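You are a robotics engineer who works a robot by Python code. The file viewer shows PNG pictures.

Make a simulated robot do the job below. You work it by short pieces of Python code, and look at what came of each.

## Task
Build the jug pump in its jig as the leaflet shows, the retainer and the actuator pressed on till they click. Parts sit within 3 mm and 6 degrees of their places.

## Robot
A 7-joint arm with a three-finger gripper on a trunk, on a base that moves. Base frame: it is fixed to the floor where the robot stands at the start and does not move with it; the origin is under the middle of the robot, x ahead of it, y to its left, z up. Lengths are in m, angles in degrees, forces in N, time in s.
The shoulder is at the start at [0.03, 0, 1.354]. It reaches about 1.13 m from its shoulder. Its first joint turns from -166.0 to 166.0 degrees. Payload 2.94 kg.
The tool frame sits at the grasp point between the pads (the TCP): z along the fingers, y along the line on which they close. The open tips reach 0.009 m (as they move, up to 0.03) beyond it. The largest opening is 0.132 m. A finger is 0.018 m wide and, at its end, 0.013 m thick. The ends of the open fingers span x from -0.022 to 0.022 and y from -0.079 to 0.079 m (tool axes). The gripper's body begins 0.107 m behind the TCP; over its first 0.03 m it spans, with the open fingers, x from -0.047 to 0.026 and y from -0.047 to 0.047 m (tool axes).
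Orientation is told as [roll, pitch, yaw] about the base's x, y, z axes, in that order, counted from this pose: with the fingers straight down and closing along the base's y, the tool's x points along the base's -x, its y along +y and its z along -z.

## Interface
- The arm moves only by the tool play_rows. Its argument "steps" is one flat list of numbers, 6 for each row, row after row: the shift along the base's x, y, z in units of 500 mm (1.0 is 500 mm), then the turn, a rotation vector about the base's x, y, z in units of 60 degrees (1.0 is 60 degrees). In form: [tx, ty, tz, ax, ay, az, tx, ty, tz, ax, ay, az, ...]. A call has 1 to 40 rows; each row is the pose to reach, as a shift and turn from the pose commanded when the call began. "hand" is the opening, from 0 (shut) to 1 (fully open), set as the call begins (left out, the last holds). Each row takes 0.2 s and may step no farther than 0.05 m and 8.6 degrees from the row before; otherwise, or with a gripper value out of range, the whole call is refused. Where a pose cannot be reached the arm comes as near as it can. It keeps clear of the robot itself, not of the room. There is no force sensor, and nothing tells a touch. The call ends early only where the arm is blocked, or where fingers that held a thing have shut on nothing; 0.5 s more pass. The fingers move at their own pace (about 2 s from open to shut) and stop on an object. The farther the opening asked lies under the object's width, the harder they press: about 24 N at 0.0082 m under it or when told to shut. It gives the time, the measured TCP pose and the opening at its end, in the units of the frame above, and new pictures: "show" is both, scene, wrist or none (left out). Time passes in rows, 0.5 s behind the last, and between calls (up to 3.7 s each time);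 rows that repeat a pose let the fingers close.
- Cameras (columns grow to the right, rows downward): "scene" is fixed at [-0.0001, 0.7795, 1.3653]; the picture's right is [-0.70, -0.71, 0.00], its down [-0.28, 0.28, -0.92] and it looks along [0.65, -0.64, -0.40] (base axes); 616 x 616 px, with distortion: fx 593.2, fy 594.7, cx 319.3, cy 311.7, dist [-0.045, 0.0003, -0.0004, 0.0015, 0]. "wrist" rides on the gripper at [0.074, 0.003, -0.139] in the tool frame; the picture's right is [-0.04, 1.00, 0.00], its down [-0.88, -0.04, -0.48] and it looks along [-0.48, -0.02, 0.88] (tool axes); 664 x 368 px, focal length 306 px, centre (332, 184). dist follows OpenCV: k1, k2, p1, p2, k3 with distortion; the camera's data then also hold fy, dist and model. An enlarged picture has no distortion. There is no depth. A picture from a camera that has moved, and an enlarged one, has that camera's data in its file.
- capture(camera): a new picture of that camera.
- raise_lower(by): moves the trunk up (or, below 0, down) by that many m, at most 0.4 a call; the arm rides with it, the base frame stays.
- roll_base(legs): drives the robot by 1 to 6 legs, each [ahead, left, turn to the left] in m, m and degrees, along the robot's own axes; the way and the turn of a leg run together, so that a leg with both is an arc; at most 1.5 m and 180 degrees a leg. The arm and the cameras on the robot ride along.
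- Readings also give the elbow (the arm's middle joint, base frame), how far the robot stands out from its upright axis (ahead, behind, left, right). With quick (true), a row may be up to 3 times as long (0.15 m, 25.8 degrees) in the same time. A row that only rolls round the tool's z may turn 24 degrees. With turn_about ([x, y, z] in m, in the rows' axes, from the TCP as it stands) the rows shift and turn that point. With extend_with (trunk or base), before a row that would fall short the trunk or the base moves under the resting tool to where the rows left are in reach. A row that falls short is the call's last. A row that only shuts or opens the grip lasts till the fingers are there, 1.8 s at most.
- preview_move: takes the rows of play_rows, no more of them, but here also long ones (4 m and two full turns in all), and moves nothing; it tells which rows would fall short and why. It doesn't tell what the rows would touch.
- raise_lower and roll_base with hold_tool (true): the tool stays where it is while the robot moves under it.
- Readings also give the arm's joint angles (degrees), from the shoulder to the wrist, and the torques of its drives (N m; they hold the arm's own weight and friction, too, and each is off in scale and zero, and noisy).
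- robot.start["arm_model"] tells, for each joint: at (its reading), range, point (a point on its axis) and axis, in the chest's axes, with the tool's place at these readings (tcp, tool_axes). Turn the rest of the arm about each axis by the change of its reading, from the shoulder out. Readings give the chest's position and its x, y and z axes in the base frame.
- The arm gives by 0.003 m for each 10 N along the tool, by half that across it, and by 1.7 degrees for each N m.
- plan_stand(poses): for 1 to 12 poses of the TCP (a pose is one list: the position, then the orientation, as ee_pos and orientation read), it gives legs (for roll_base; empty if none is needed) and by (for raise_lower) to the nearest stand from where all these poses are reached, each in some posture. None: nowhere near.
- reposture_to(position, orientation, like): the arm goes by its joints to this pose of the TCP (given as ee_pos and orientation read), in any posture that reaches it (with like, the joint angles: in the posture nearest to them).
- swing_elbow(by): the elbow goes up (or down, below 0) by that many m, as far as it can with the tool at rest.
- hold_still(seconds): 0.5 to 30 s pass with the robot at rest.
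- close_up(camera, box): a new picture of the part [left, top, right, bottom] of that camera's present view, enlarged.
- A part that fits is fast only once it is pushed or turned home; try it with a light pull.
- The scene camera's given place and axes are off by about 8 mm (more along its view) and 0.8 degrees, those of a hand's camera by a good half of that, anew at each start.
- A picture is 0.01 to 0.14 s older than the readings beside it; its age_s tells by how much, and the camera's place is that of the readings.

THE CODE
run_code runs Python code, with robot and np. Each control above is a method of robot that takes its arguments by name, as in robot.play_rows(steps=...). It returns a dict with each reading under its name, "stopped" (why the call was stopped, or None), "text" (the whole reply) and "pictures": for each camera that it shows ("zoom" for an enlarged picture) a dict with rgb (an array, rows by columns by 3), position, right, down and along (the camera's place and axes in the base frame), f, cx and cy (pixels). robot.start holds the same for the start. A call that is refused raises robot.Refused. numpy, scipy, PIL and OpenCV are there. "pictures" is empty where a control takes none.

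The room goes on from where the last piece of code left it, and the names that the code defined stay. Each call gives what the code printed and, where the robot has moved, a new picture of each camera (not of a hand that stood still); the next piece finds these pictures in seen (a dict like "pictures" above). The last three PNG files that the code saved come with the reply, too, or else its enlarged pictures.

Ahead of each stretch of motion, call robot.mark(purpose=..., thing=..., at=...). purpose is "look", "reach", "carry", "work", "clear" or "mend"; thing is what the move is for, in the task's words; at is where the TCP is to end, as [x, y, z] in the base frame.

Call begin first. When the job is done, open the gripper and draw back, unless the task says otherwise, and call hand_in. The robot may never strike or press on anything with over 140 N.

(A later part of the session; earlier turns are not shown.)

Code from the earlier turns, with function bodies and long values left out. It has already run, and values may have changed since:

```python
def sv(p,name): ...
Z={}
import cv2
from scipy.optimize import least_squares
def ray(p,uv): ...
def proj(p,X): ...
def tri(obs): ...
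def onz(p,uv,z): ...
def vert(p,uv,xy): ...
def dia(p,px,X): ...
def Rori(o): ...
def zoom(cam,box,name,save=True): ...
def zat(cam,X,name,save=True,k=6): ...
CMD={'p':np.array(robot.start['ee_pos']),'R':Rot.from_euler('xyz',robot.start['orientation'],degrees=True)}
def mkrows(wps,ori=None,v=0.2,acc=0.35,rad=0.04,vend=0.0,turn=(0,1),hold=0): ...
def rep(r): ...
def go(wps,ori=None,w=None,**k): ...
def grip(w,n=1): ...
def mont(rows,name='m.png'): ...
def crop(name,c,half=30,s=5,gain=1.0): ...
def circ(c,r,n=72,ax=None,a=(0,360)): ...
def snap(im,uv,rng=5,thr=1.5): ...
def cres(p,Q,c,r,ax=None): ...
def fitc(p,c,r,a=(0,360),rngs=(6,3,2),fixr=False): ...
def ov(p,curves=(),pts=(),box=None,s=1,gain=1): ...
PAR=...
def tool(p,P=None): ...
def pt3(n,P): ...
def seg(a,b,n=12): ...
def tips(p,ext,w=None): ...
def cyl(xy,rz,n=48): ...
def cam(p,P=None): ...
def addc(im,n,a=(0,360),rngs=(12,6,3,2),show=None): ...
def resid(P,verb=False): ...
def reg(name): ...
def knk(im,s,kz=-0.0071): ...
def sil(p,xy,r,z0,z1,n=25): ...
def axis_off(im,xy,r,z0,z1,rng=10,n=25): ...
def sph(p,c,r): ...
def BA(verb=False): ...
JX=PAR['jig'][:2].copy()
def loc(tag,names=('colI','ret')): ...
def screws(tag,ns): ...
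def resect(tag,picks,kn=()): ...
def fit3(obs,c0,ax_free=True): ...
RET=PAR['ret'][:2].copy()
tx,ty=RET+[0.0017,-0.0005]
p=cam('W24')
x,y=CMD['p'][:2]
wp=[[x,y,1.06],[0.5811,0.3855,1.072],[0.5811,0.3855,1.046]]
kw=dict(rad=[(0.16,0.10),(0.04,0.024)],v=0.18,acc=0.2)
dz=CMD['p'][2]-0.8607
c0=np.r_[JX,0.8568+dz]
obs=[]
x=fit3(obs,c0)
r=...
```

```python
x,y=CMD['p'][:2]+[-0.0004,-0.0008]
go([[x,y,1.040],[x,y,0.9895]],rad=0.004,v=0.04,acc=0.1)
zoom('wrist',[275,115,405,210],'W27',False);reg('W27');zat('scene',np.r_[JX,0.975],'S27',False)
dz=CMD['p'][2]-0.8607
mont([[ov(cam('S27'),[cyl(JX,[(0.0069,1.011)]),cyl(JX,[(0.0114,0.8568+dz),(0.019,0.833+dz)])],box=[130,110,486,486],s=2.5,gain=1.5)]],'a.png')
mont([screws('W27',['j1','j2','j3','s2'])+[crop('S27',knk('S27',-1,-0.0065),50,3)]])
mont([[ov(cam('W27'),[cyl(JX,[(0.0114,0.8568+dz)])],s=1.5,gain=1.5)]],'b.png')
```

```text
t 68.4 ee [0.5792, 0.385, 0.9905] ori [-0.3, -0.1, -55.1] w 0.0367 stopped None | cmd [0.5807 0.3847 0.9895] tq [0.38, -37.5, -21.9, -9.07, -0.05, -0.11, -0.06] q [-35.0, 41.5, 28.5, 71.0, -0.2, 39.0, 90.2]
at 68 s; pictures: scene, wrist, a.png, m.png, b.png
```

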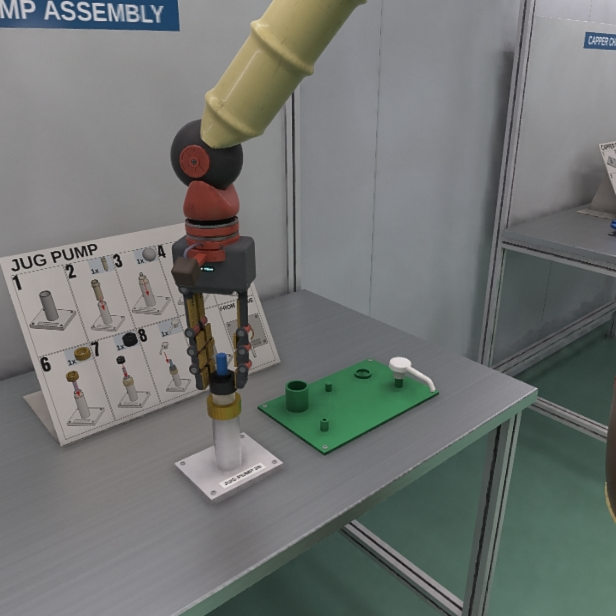

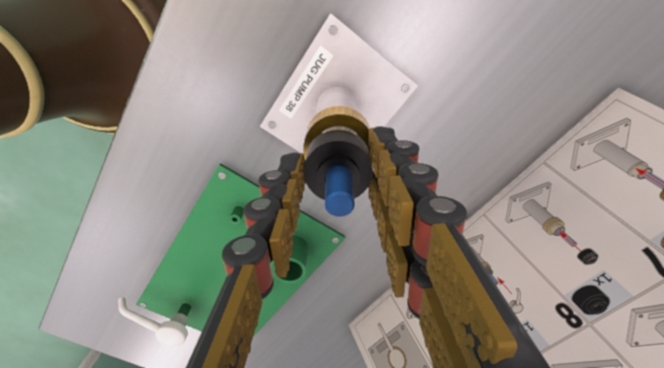

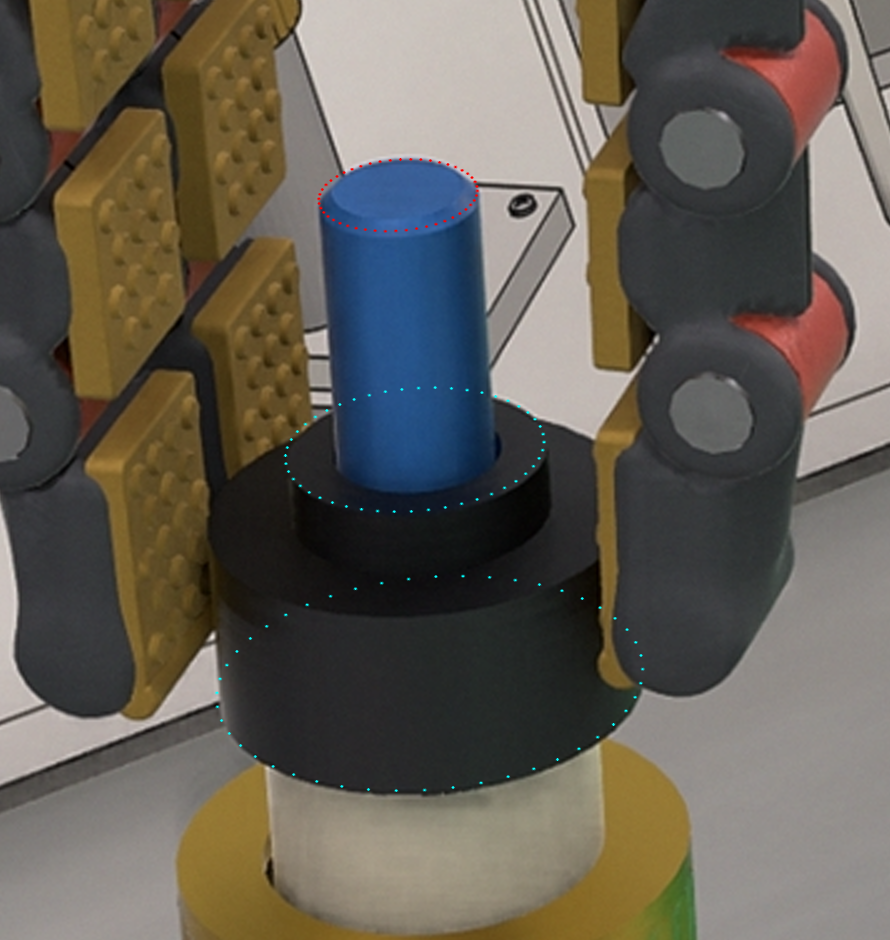

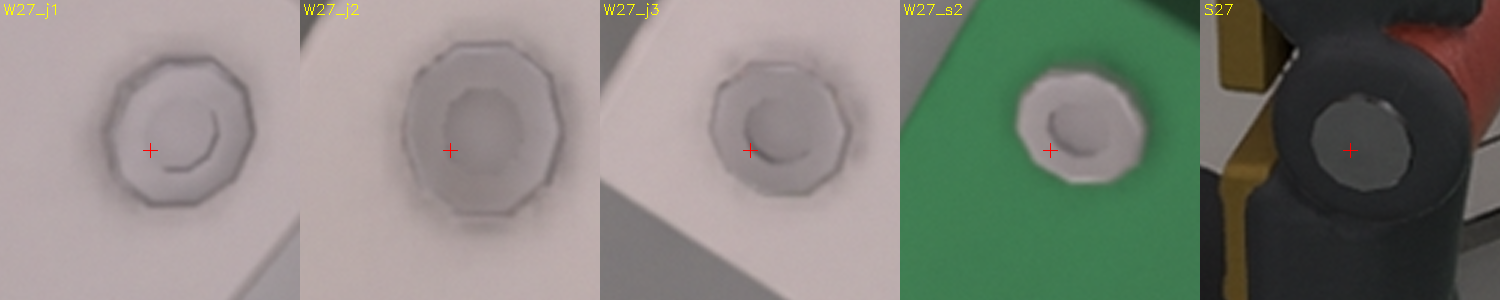

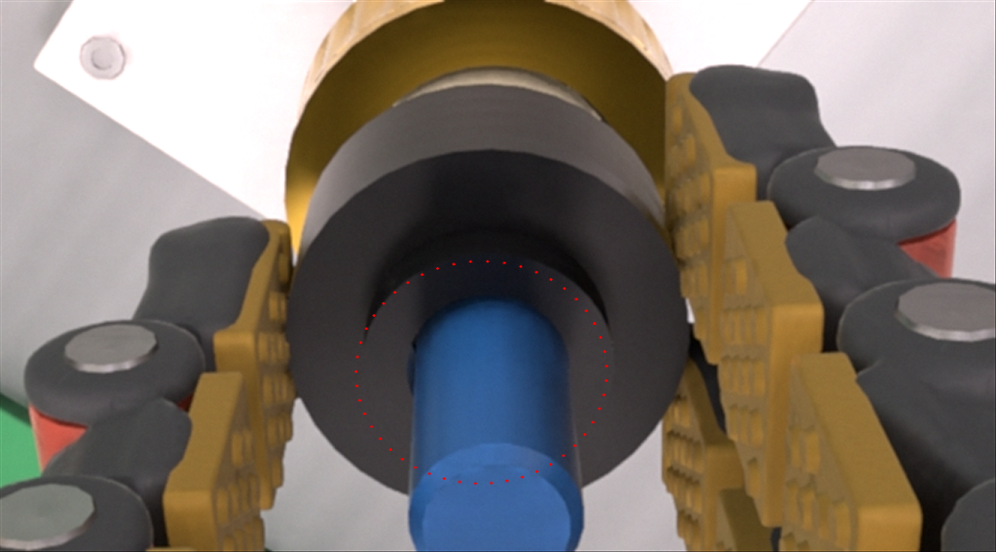

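```python
resect('W27',{'j1':(31,-16),'j2':(33,-19),'j3':(30,-20),'s2':(29,-22)},[('S27',-1,-0.0065,(10,-5))])
h=tool(Z['W27'])[0][:2]-tool(Z['W26'])[0][:2]+np.array([0.00063,0.00076]);cor=np.array([0.00025,0.00005])-h;print('corr',cor*1e3)
assert np.linalg.norm(cor)<0.0015
robot.mark(purpose='work',thing='retainer',at=[0.580,0.386,0.975])
x,y=CMD['p'][:2]+cor
go([[x,y,0.988],[x,y,0.9645]],rad=0.001,v=0.018,acc=0.06)
zoom('wrist',[275,115,405,210],'W28',False);reg('W28');zat('scene',np.r_[JX,0.975],'S28',False)
mont([[ov(cam('S28'),[cyl(JX,[(0.0069,1.011)]),cyl(JX,[(0.0114,0.9698),(0.019,0.946)])],box=[130,130,486,526],s=2.5,gain=1.5)]],'a.png')
mont([[ov(cam('W28'),s=1.5,gain=1.5)]],'b.png')
```

```text
res [ 0.   0.   0.1 -0.1 -0.3  0.3  0.   0.1  0.5 -0.4 -0.4 -0.5  0.3 -1.2  0.5  0.1]
hand [0.5792 0.3853 0.9913] minus cmd [-1.47  0.57  1.85] rot [-0.31  0.18 -0.07]
corr [0.6475 0.0702]
t 70.7 ee [0.5812, 0.3861, 0.9715] ori [-0.4, 0.0, -55.0] w 0.0367 stopped None | cmd [0.5813 0.3848 0.9645] tq [-0.28, -29.78, -17.58, -7.99, 0.0, -1.57, -0.02] q [-35.0, 44.1, 28.5, 69.2, -0.1, 38.4, 90.2]
at 71 s; pictures: scene, wrist, a.png, b.png
```

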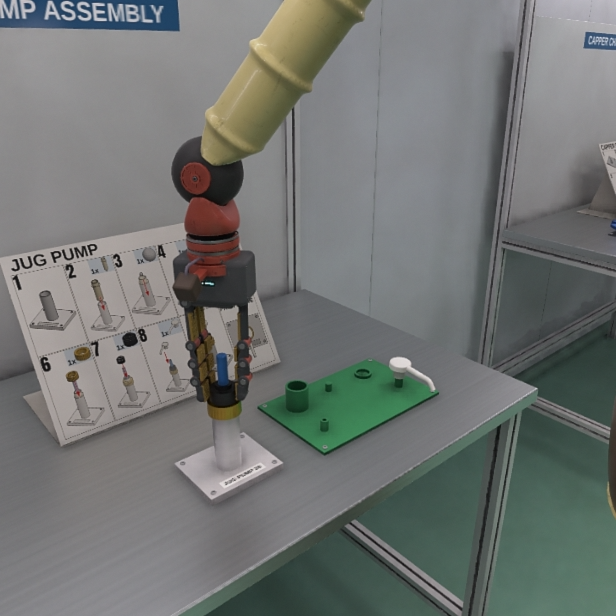

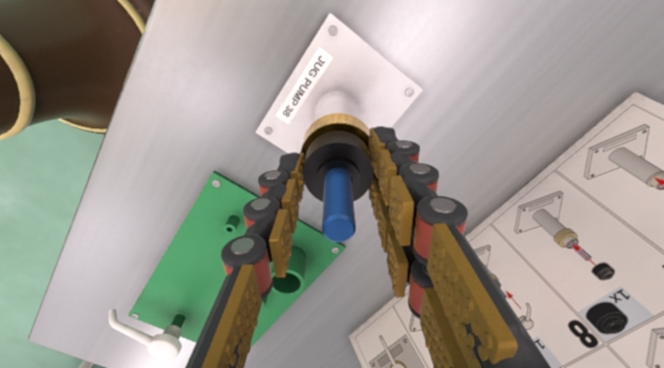

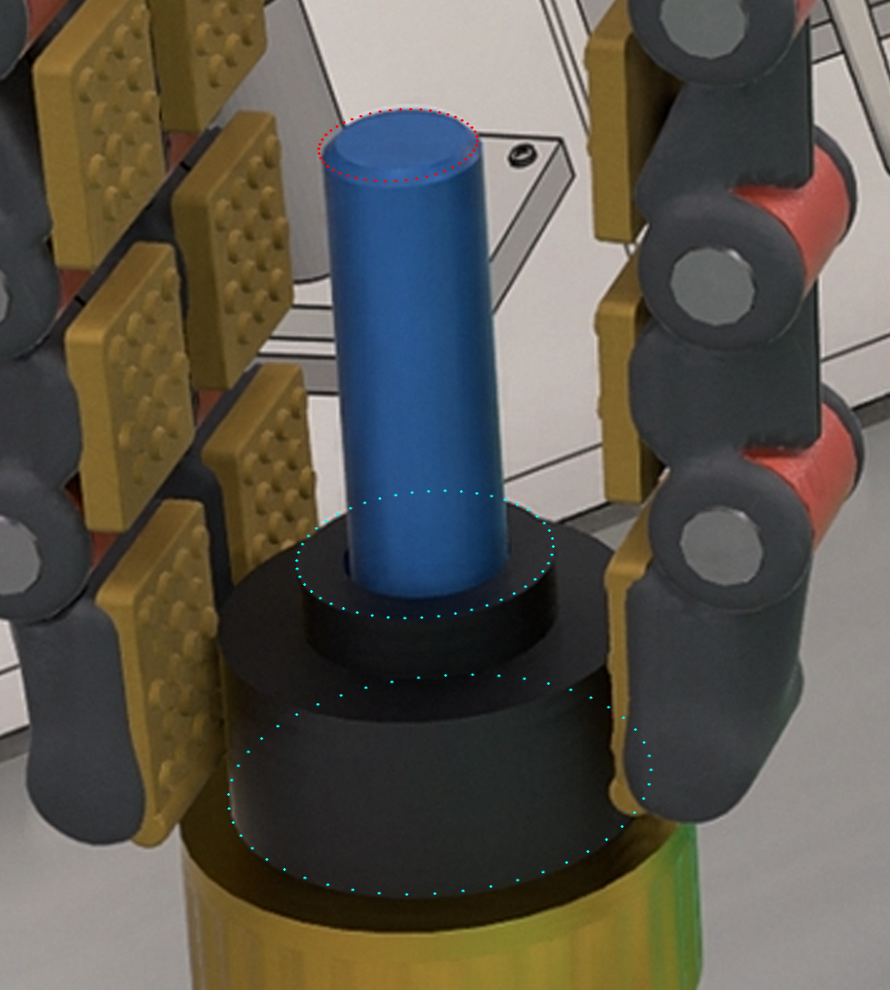

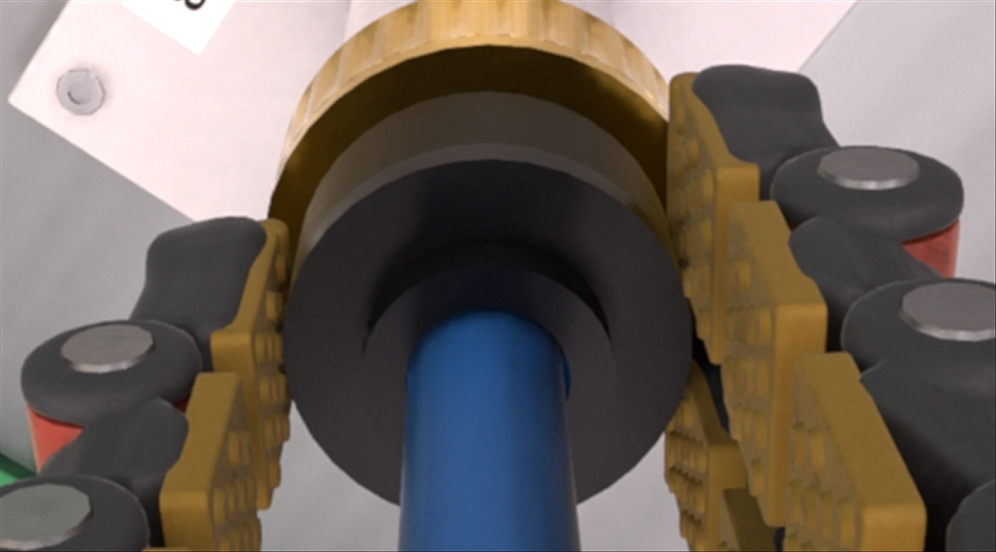

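```python
p=cam('W26');ctop=c0+np.array([0.63,0.76,0.56])/1e3
def fitz(p,xy,r,z,a,rngs=(8,4,2)):
    for rg in rngs:
        Q=snap(p['rgb'],proj(p,circ([xy[0],xy[1],z],r,a=a)),rg,thr=0.6)
        z=least_squares(lambda x:cres(p,Q,[xy[0],xy[1],x[0]/1e3],r),[z*1e3],loss='cauchy').x[0]/1e3
    return z,len(Q)
zt_=fitz(p,ctop,0.00745,ctop[2],(-95,-15));zb_=fitz(p,ctop,0.00745,ctop[2]-0.0098,(-95,-15));print('hole top,bottom',zt_,zb_,'len',zt_[0]-zb_[0])
p=cam('S26');zs_=fitz(p,ctop,0.0189,ctop[2]-0.024,(85,120),(4,2));print('skirt bottom',zs_,'height',ctop[2]-zs_[0]); axis_off('S26',ctop,0.019,ctop[2]-0.022,ctop[2]-0.018,rng=4)
print('shoulder',fitc(cam('W26'),ctop-[0,0,0.006],0.019,(60,190))[:2])
NX=JX+[0.00025,0.00005]
p=cam('S6_body');print('neck inner edge',fitz(p,NX,0.0119,0.9588,(-100,30),(3,2)),'flange bottom',fitz(p,NX,0.019,0.939,(90,200),(3,2)))
p=cam('S28');print('now boss top',fitz(p,NX,0.0114,0.9698,(90,200),(4,2)),'skirt bottom',fitz(p,NX,0.0189,0.946,(90,200),(4,2)),'collar top',fitz(p,JX,0.0232,0.9448,(100,190),(4,2)))
p=cam('S6_body');mont([[ov(p,[cyl(NX,[(0.0119,0.9586)],40),cyl(NX,[(0.0131,0.9598),(0.0142,0.9598)],40),cyl(NX,[(0.015,0.959)],40)],box=[220,250,380,350],s=7)]],'a.png')
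p=Z['fin'];mont([[ov(p,box=[110,190,270,380],s=5,gain=1.6)]],'b.png')
```

```text
hole top,bottom (np.float64(1.0426724532002), 72) (np.float64(1.0340747110598083), 72) len 0.008597742140391773
skirt bottom (np.float64(1.018623378029347), 66) height 0.024036621970652927
S26 dir [0.56 0.83] offset mm at z0,z1 [ 0.7  -0.29] radius [18.18 19.17]
shoulder (array([0.5804, 0.3864, 1.0367]), np.float64(0.018955550058828406))
neck inner edge (np.float64(0.9585134143736794), 72) flange bottom (np.float64(0.9385377699895792), 72)
now boss top (np.float64(0.9694317662224623), 72) skirt bottom (np.float64(0.9454220201710267), 72) collar top (np.float64(0.9446697232793285), 72)
at 71 s; pictures: a.png, b.png
```

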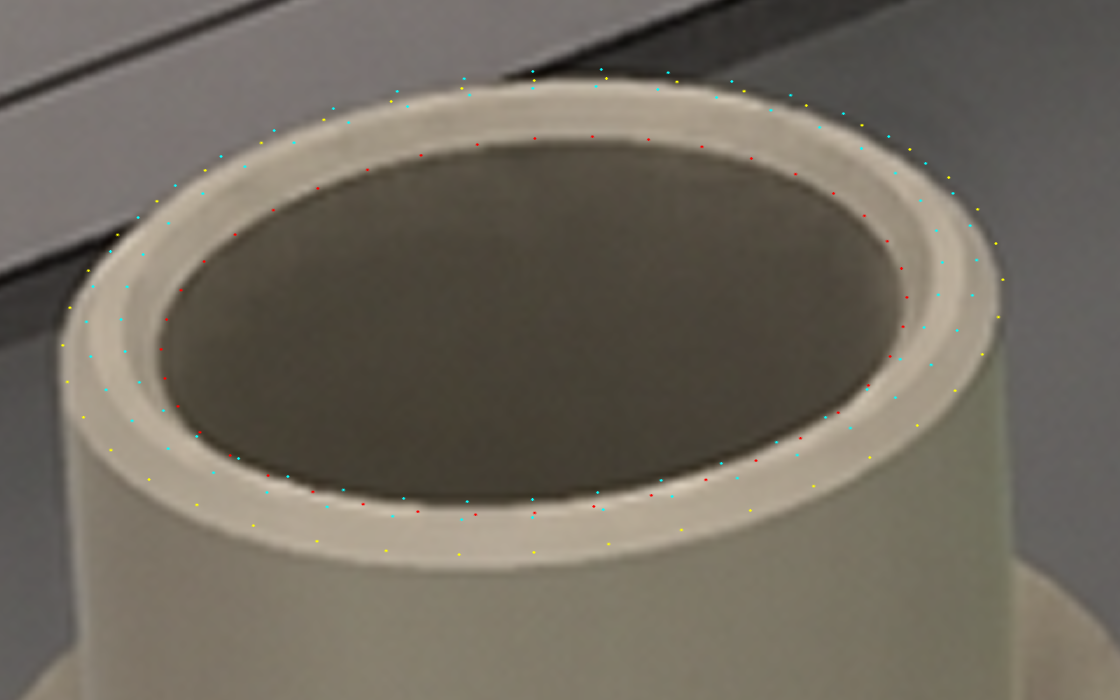

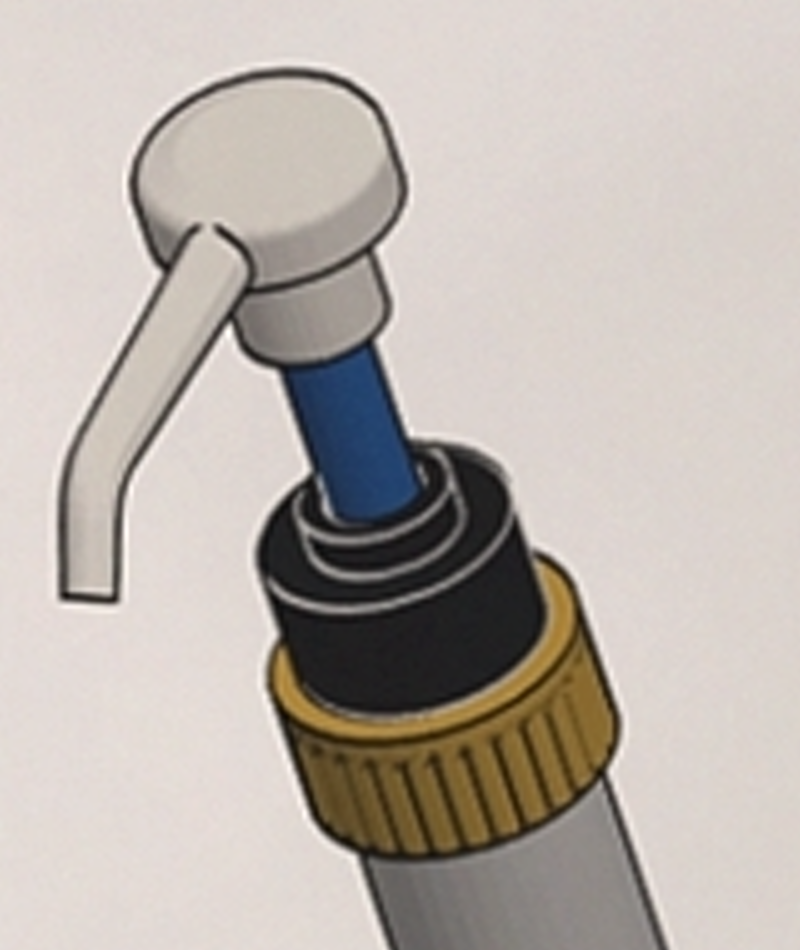

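```python
x,y=CMD['p'][:2]
go([[x,y,0.9755]],v=0.02,acc=0.06)
zat('scene',np.r_[JX,0.975],'S29',False)
mont([[ov(cam(n),[cyl(JX,[(0.0069,1.011)]),cyl(JX,[(0.0114,0.9694),(0.0232,0.9447)])],box=[160,110,486,600],s=2,gain=1.5) for n in('S28','S29')]],'a.png')
```

```text
t 71.9 ee [0.5812, 0.3861, 0.9769] ori [-0.3, 0.0, -55.2] w 0.0367 stopped None | cmd [0.5813 0.3848 0.9755] tq [-0.15, -37.2, -22.38, -9.63, -0.02, -0.05, -0.1] q [-35.0, 43.8, 26.6, 71.8, -0.2, 37.6, 90.2]
at 72 s; pictures: scene, wrist, a.png
```

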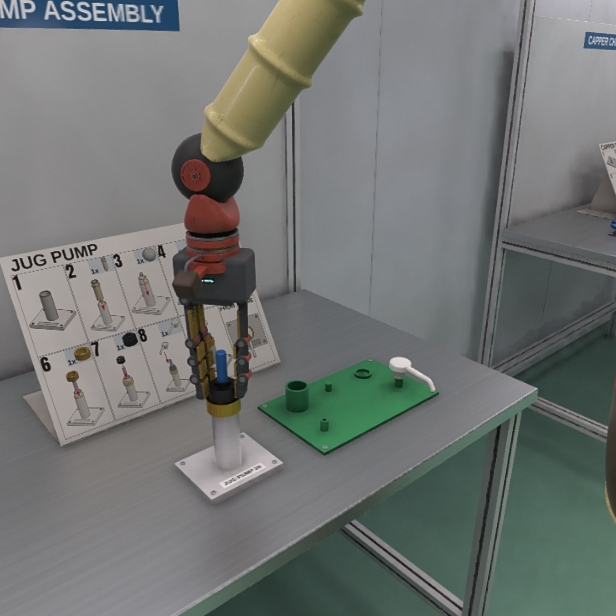

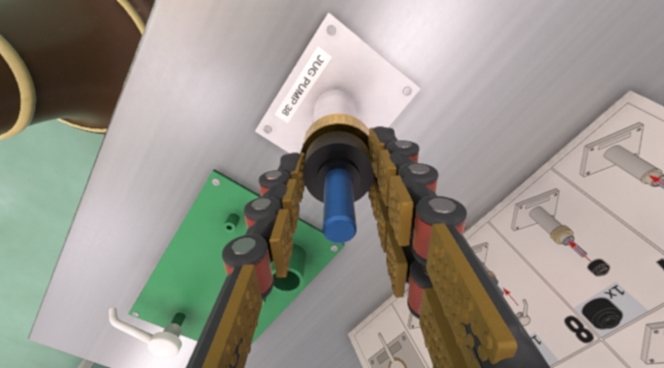

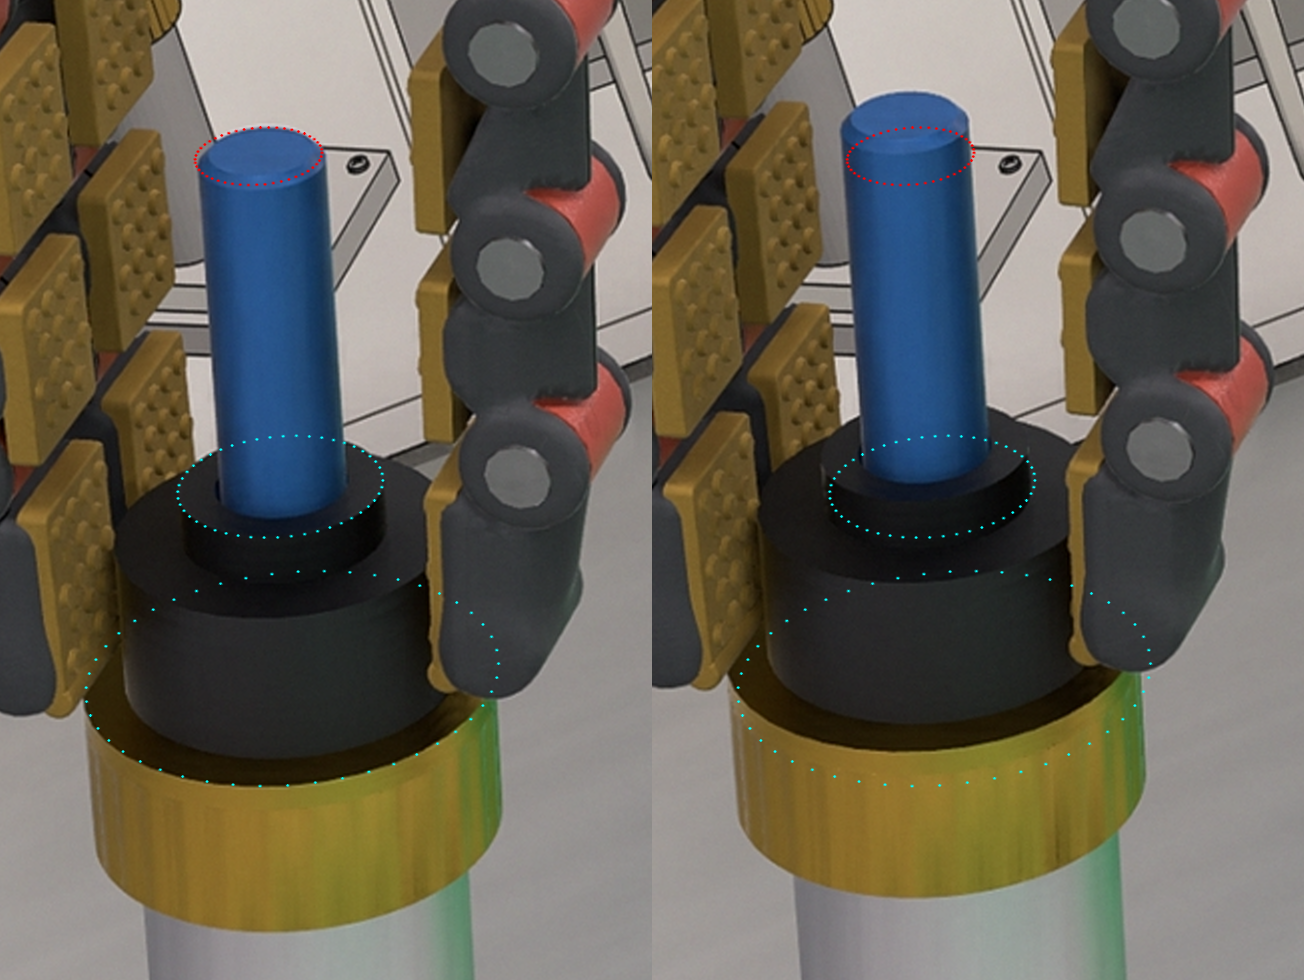

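```python
go([[x-0.0002,y,0.9703]],v=0.02,acc=0.06)
robot.mark(purpose='clear',thing='retainer',at=[0.580,0.386,0.972])
grip(0.054)
H=cv2.getPerspectiveTransform(np.float32([(319,235),(477,185),(526,328),(369,383)]),np.float32([(-51,41),(51,41),(51,-41),(-51,-41)]))
print('leaflet',cv2.perspectiveTransform(np.float32([[(424,283),(437,320),(470,416)]]),H))
d=PAR['j2']+PAR['j3']-PAR['j1']-PAR['j4'];JA=np.degrees(np.arctan2(d[1],d[0]));print('label dir',JA)
ACT,e=tri([(cam('t2'),(364,234)),(cam('w0'),(343,174)),(cam('W1_act'),(955-664,140))]);print(ACT,e)
def actm(c,ang):
    u=np.array([np.cos(np.radians(ang)),np.sin(np.radians(ang)),0])
    return [cyl(c,[(0.0188,c[2]-0.002),(0.0188,c[2]-0.011)]),cyl(c,[(0.011,c[2]-0.028)]),seg(c+u*0.018-[0,0,0.006],c+u*0.07-[0,0,0.012])]
mont([[ov(cam('S0_act'),actm(ACT,JA),box=[200,230,532,414],s=2),ov(cam('W0_spout'),actm(ACT,JA))],[ov(cam('W6_spout'),actm(ACT,JA)),ov(cam('W20_spout'),actm(ACT,JA))],[ov(cam('W6_act'),actm(ACT,JA)),ov(cam('W1_act'),actm(ACT,JA))]])
```

```text
t 72.8 ee [0.5814, 0.3855, 0.9722] ori [-0.3, 0.0, -55.2] w 0.0367 stopped None | cmd [0.5811 0.3848 0.9703] tq [0.58, -37.09, -22.22, -9.35, -0.01, -0.08, -0.04] q [-35.0, 44.3, 26.7, 71.5, -0.1, 37.5, 90.1]
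t 73.8 ee [0.5813, 0.3851, 0.9721] ori [-0.4, -0.2, -55.1] w 0.0541 stopped None | cmd [0.5811 0.3848 0.9703] tq [0.1, -36.87, -22.03, -8.79, -0.11, -0.1, -0.04] q [-35.0, 44.3, 26.7, 71.5, -0.1, 37.6, 90.2]
leaflet [[[ -0.162   -0.4195]
  [  0.0762 -21.3254]
  [  0.2688 -75.2519]]]
label dir 176.66502063954238
[0.5536 0.0309 0.8801] [np.float64(0.0008185639266340956), np.float64(0.0007418827981755231), np.float64(0.00019426780594738799)]
at 74 s; pictures: scene, wrist, m.png
```

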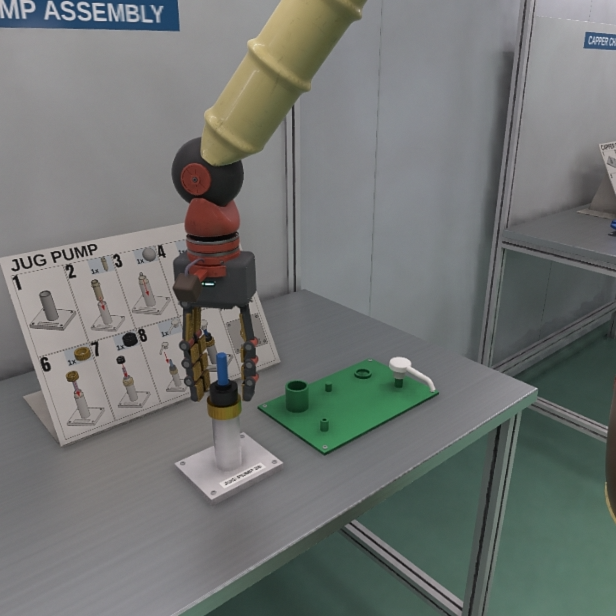

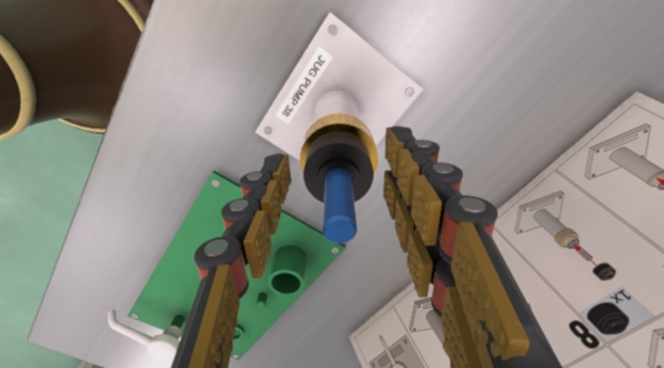

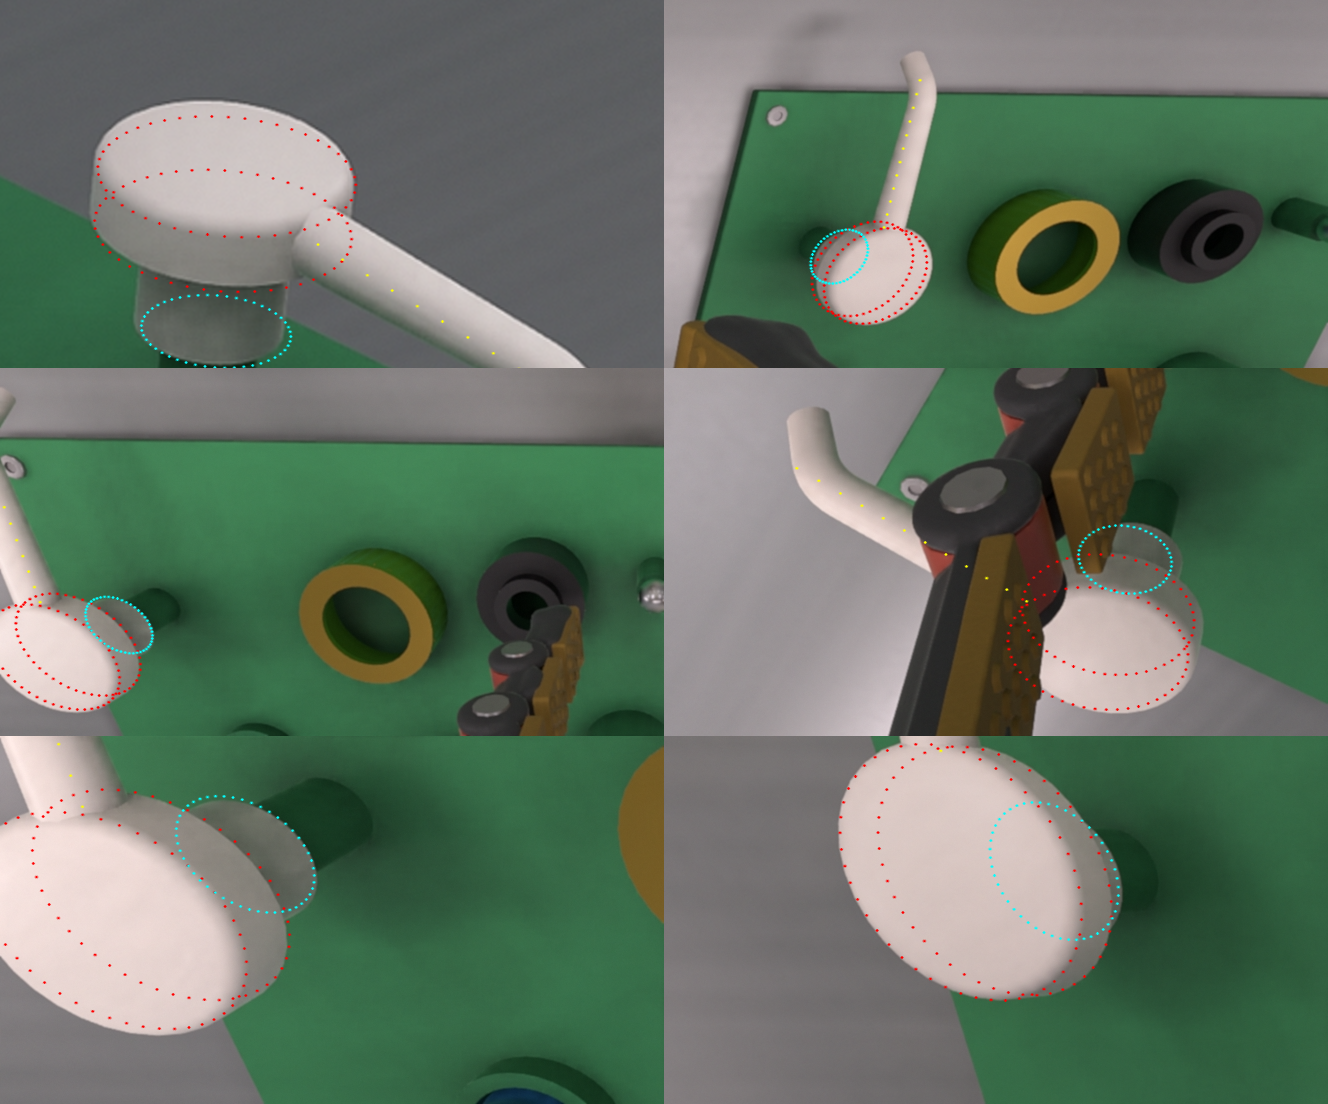

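```python
ACT=np.array([0.5544,0.0311,0.8812])
robot.mark(purpose='reach',thing='actuator',at=[0.554,0.031,0.886])
x,y=CMD['p'][:2];tx,ty=ACT[:2]+[0.0014,-0.0006]
wp=[[x,y,1.074],[tx,ty,1.0],[tx,ty,0.885]];kw=dict(rad=[(0.04,0.05),(0.10,0.08)],v=0.2,acc=0.22,turn=(0.26,0.82))
rows,_,_=mkrows(wp,[0,0,-3.3],**kw);print(robot.preview_move(steps=[float(v) for v in rows.ravel()])['text'])
go(wp,[0,0,-3.3],**kw)
zoom('wrist',[255,20,425,215],'W30',False);zoom('wrist',[255,120,425,214],'W30b',False);reg('W30')
mont([[ov(cam('W30'),actm(ACT,JA),s=1.3)],[ov(cam('W30b'),actm(ACT,JA)[:1]+[tips(cam('W30b'),0.022)],s=1.3)]],'b.png')
zat('scene',ACT,'S30',False);zat('scene',np.r_[JX,0.975],'S30j',False)
mont([[ov(cam('S30'),actm(ACT,JA)+[tips(cam('S30'),0.022)],box=[160,110,486,600],s=2,gain=1.2),ov(cam('S30j'),[cyl(JX,[(0.0069,1.011)]),cyl(JX,[(0.0114,0.9694),(0.0232,0.9447)])],box=[160,110,486,600],s=2,gain=1.5)]],'a.png')
c,r,Q=fitc(cam('W30b'),ACT-[0,0,0.002],0.0188,(-100,100),rngs=(12,6,3));print('head - hand',(c-tool(Z['W30'])[0])*1e3,r)
axis_off('S30j',JX,0.0069,0.975,1.008,rng=6)
```

```text
every row is in reach
t 78.0 ee [0.5538, 0.032, 0.8866] ori [-0.2, 0.0, -3.4] w 0.0541 stopped None | cmd [0.5558 0.0305 0.885 ] tq [0.07, -32.41, -16.46, -5.67, 0.04, -0.11, -0.06] q [-3.4, 37.7, 38.5, 87.5, -0.6, 16.0, 7.4]
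head - hand [-1.0219  0.6659 -7.1965] 0.018676851879771108
S30j dir [0.56 0.83] offset mm at z0,z1 [-0.16 -0.26] radius [6.94 6.82]
at 78 s; pictures: scene, wrist, b.png, a.png
```

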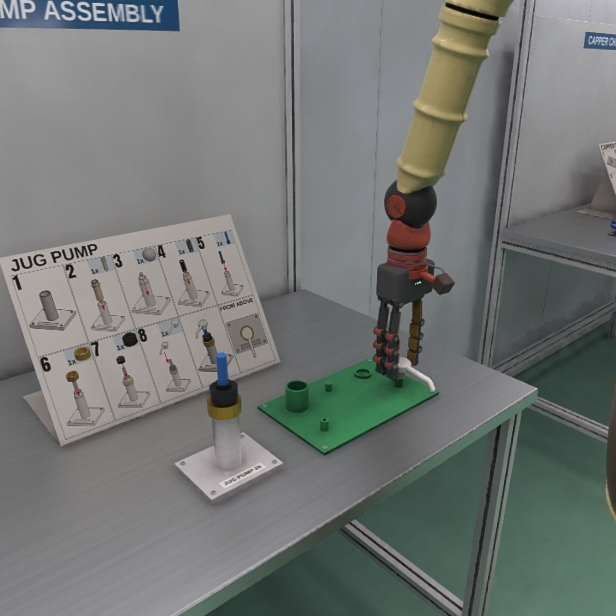

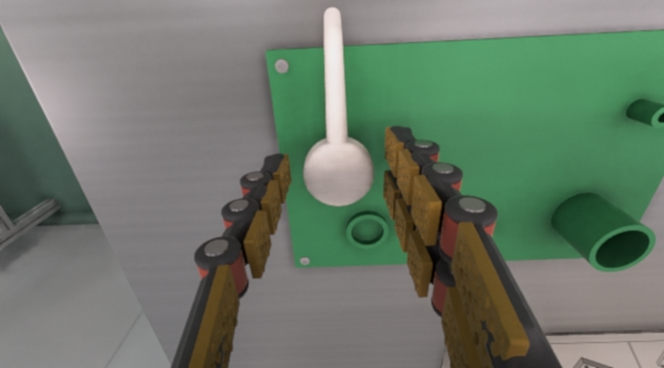

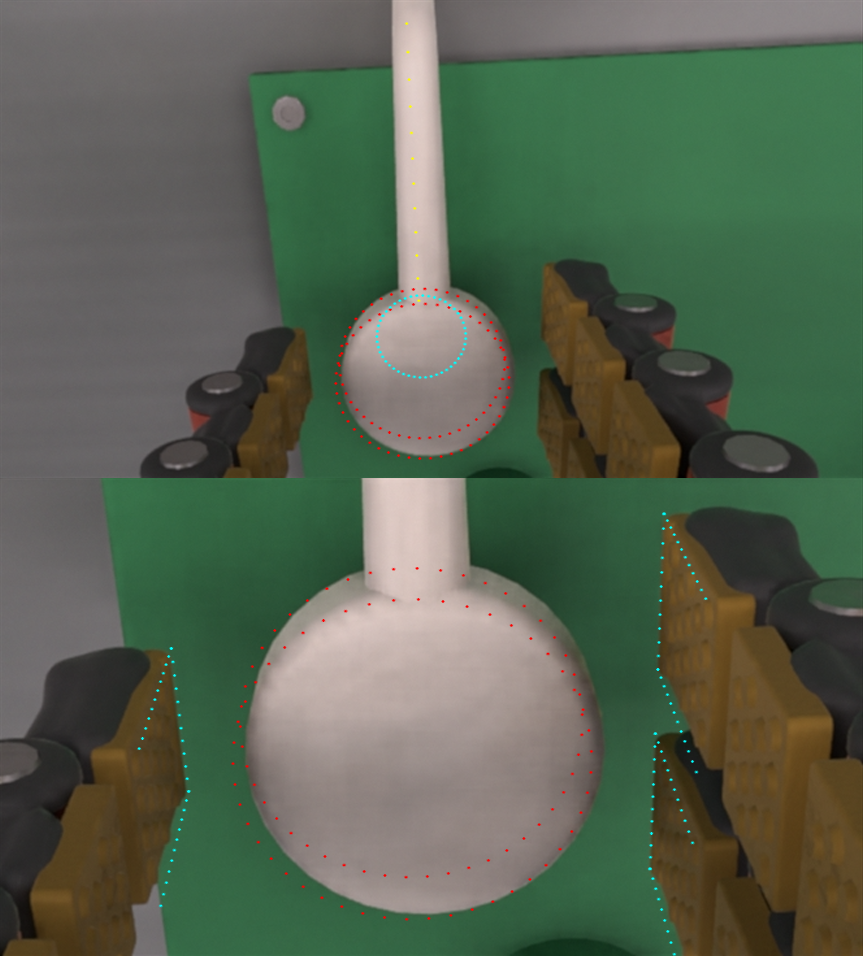

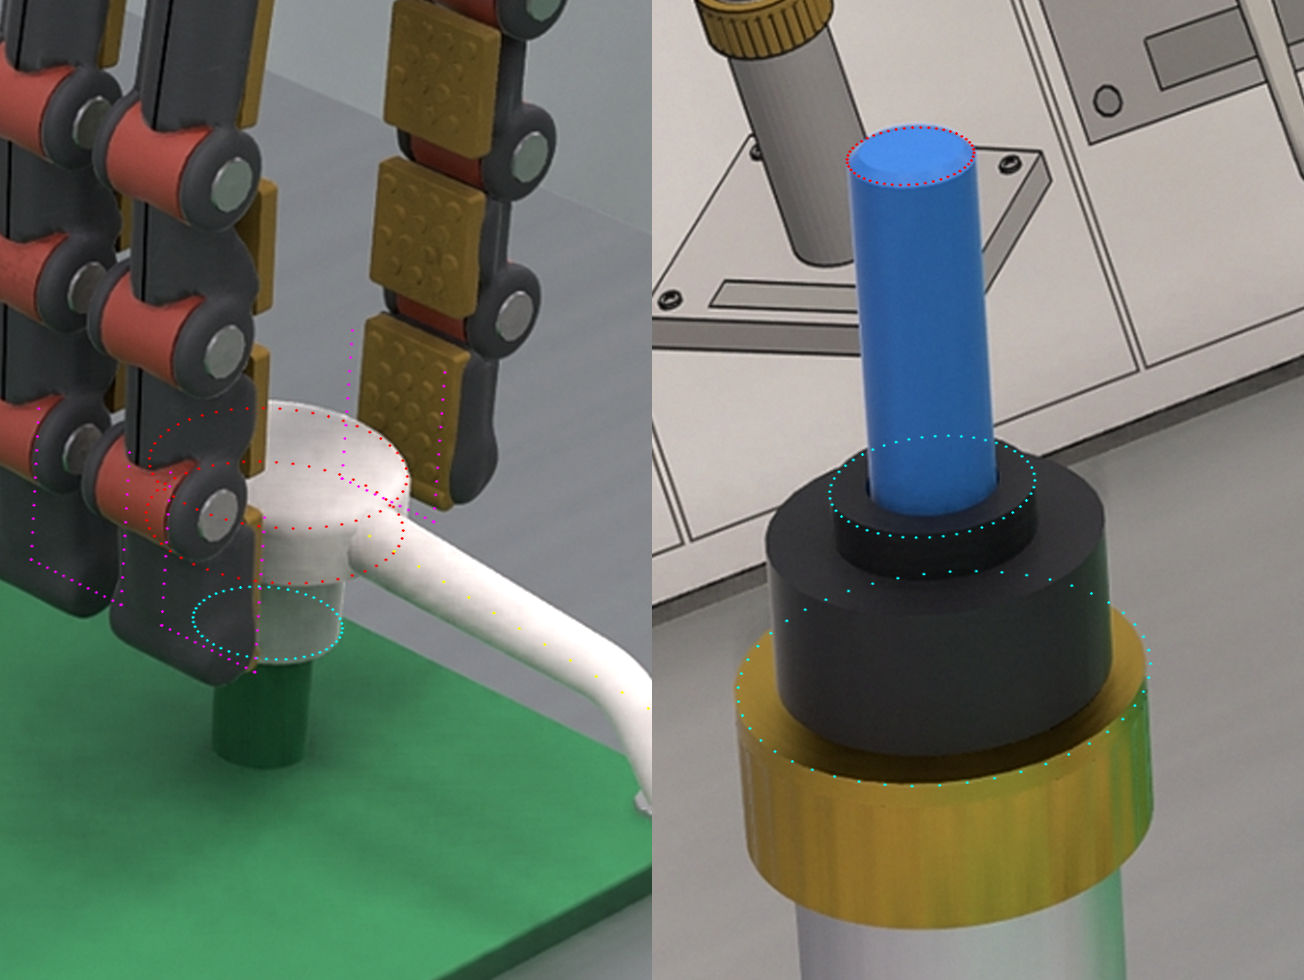

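```python
r=go([CMD['p']+[-0.0006,0.0003,0]],w=0.025,hold=3)
assert 0.033<r['grip_width']<0.040
zoom('wrist',[255,120,425,214],'W31',False);reg('W31')
robot.mark(purpose='carry',thing='actuator',at=[0.580,0.385,1.035])
x,y=CMD['p'][:2]
wp=[[x,y,1.06],[0.5810,0.3843,1.080],[0.5810,0.3843,1.054]];kw=dict(rad=[(0.13,0.14),(0.045,0.024)],v=0.2,acc=0.2)
go(wp,**kw)
zoom('wrist',[255,120,425,214],'W32',False);reg('W32');zat('scene',np.r_[JX,1.02],'S32',False);zoom('wrist',[255,0,425,215],'W32s',False)
dz=CMD['p'][2]-0.885;A2=np.r_[JX,ACT[2]+dz]
mont([[ov(cam('S32'),[cyl(JX,[(0.0069,1.011)])]+actm(A2,JA),box=[150,120,506,466],s=2.5,gain=1.2)]],'a.png')
mont([screws('W32',['j2','j3','j4','s2'])+[crop('S32',knk('S32',-1,-0.0065),50,3)]])
mont([[ov(cam('W32'),actm(A2,JA)[:1],s=1.3)],[ov(cam('W31'),s=1.3)]],'b.png')
```

```text
t 79.5 ee [0.554, 0.0323, 0.8861] ori [-0.3, 0.1, -3.4] w 0.0367 stopped None | cmd [0.5552 0.0308 0.885 ] tq [0.34, -31.34, -18.25, -5.17, 0.0, -0.19, -0.09] q [-3.5, 37.8, 38.4, 87.5, -0.8, 16.1, 7.7]
t 83.6 ee [0.5801, 0.386, 1.056] ori [-0.3, 0.0, -3.4] w 0.0367 stopped None | cmd [0.581  0.3843 1.054 ] tq [0.26, -35.87, -22.29, -9.59, -0.05, -0.04, -0.06] q [-35.1, 36.9, 24.9, 74.9, -0.2, 43.1, 38.7]
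at 84 s; pictures: scene, wrist, a.png, m.png, b.png
```

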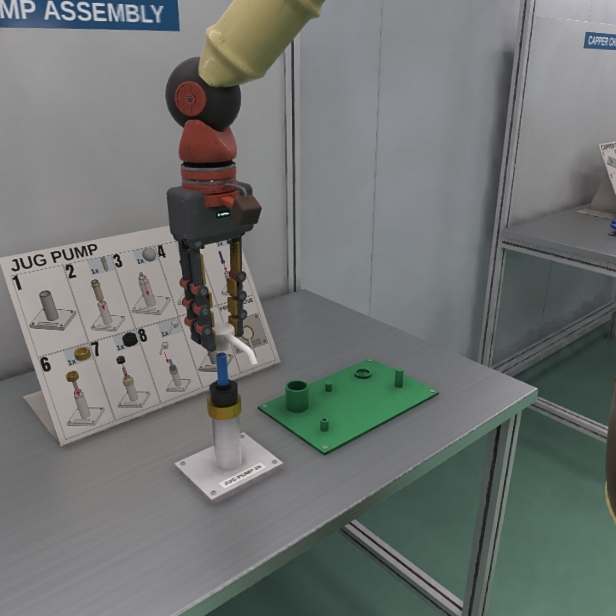

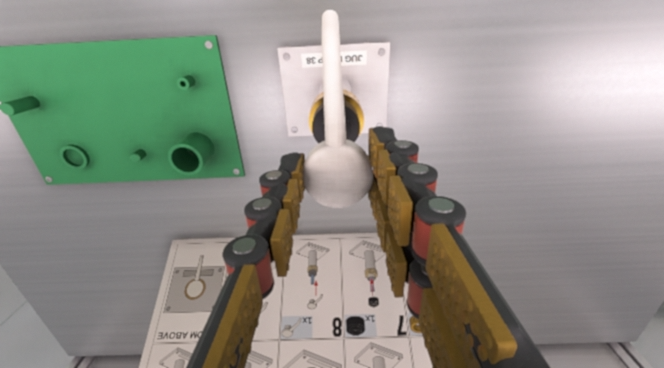

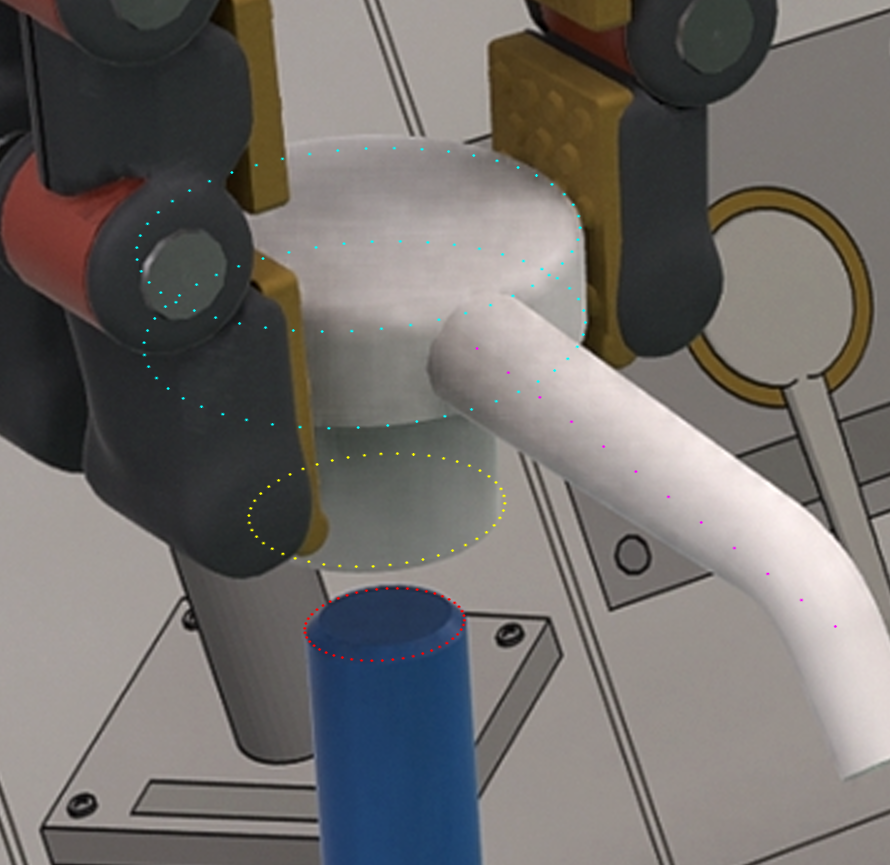

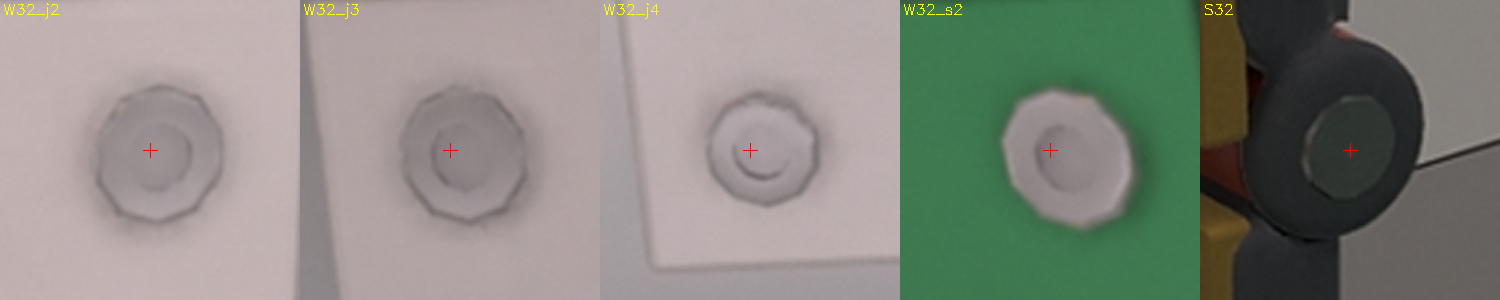

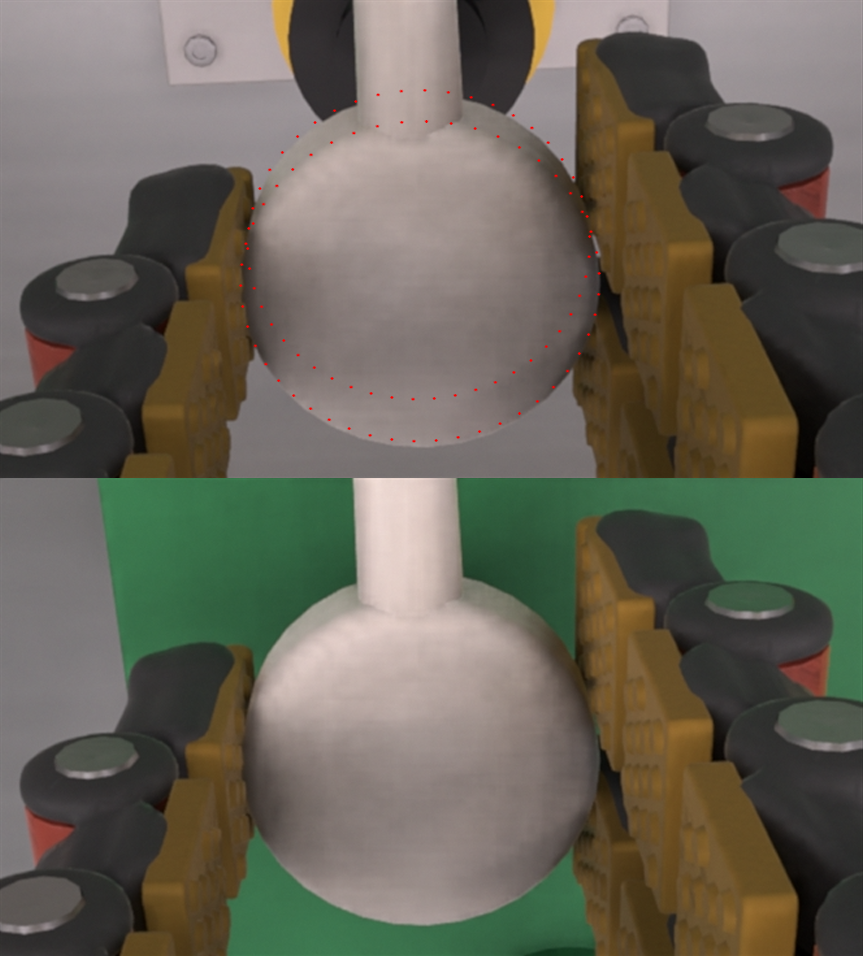

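```python
resect('W32',{'j2':(9,8),'j3':(13,9),'j4':(13,3),'s2':(17,9)},[('S32',-1,-0.0065,(1,-2))])
axis_off('S0_act',ACT,0.0105,0.854,0.859,rng=4);axis_off('S0_act',ACT,0.0188,0.872,0.877,rng=4)
zat('scene',ACT-[0,0,0.02],'S32p',False);print('post top',fitz(cam('S32p'),ACT,0.0068,0.868,(-130,30),(10,4,2)),'socket bottom',fitz(cam('S0_act'),ACT,0.0105,0.8525,(50,200),(4,2)))
c,r,Q=fitc(cam('W32'),A2-[0,0,0.002],0.0188,(-60,60),rngs=(8,4,2));print('head',(c-A2)*1e3,r)
p=cam('W32');Q2=np.vstack([snap(p['rgb'],proj(p,circ(A2+[0.0005,-0.0003,-0.011],0.0188,a=a,n=20)),6) for a in[(125,155),(200,230)]])
p=cam('S32');Q3=snap(p['rgb'],proj(p,circ(A2+[0.0003,0,-0.011],0.0188,a=(135,160),n=20)),3,0.5)
Q4=snap(p['rgb'],proj(p,circ(A2+[0.0003,0,-0.0287],0.0105,a=(115,225),n=30)),3,0.5)
x=fit3([('W32',Q,0.0188,-0.002),('W32',Q2,0.0188,-0.011),('S32',Q3,0.0188,-0.011),('S32',Q4,0.0105,-0.0287)],A2,False)
p=cam('S32');S=sil(p,JX,0.0105,A2[2]-0.027,A2[2]-0.021)[1];Qs=snap(p['rgb'],proj(p,S),4,0.5);d=JX-p['position'][:2];d/=np.linalg.norm(d);l=np.array([-d[1],d[0]])
print('socket right edge',np.median([(vert(p,q,JX)[:2]-JX)@l for q in Qs])*1e3)
axis_off('S32',JX,0.0069,0.985,1.008,rng=6)
zoom('wrist',[280,85,391,146],'W32r',False)
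p=cam('W32r');Qr=np.vstack([snap(p['rgb'],proj(p,circ(np.r_[JX,0.9635],0.0189,a=a,n=20)),5) for a in[(50,90),(265,305)]]);fit3([('W32r',Qr,0.0189,0)],np.r_[JX,0.9635],False)
mont([[ov(cam('W32s'),actm(A2+x[:3]/1e3,JA)[2:],s=1.5)]],'b.png')
```

```text
res [ 0.2 -0.2 -0.2 -0.3 -0.4  0.6  0.1  0.   0.3 -0.4 -0.3  0.   0.3 -0.7  0.1 -0.2]
hand [0.5797 0.3857 1.0558] minus cmd [-1.31  1.36  1.78] rot [-0.21  0.11 -0.13]
S0_act dir [0.8 0.6] offset mm at z0,z1 [0.57 0.46] radius [10.83 10.83]
S0_act dir [0.8 0.6] offset mm at z0,z1 [-0.22 -0.36] radius [19.03 18.96]
post top (np.float64(0.8661993901348506), 72) socket bottom (np.float64(0.8520954668688762), 72)
head [ 1.0196 -0.1257 -2.    ] 0.018368434894913393
offset mm [ 0.36 -0.11 -0.15] tilt deg [-0.  0.] cost 9.66
socket right edge -10.416306659008114
S32 dir [0.56 0.83] offset mm at z0,z1 [-0.21 -0.24] radius [6.9  6.82]
offset mm [ 0.61 -0.35 -0.01] tilt deg [0. 0.] cost 0.06
at 84 s; pictures: b.png
```

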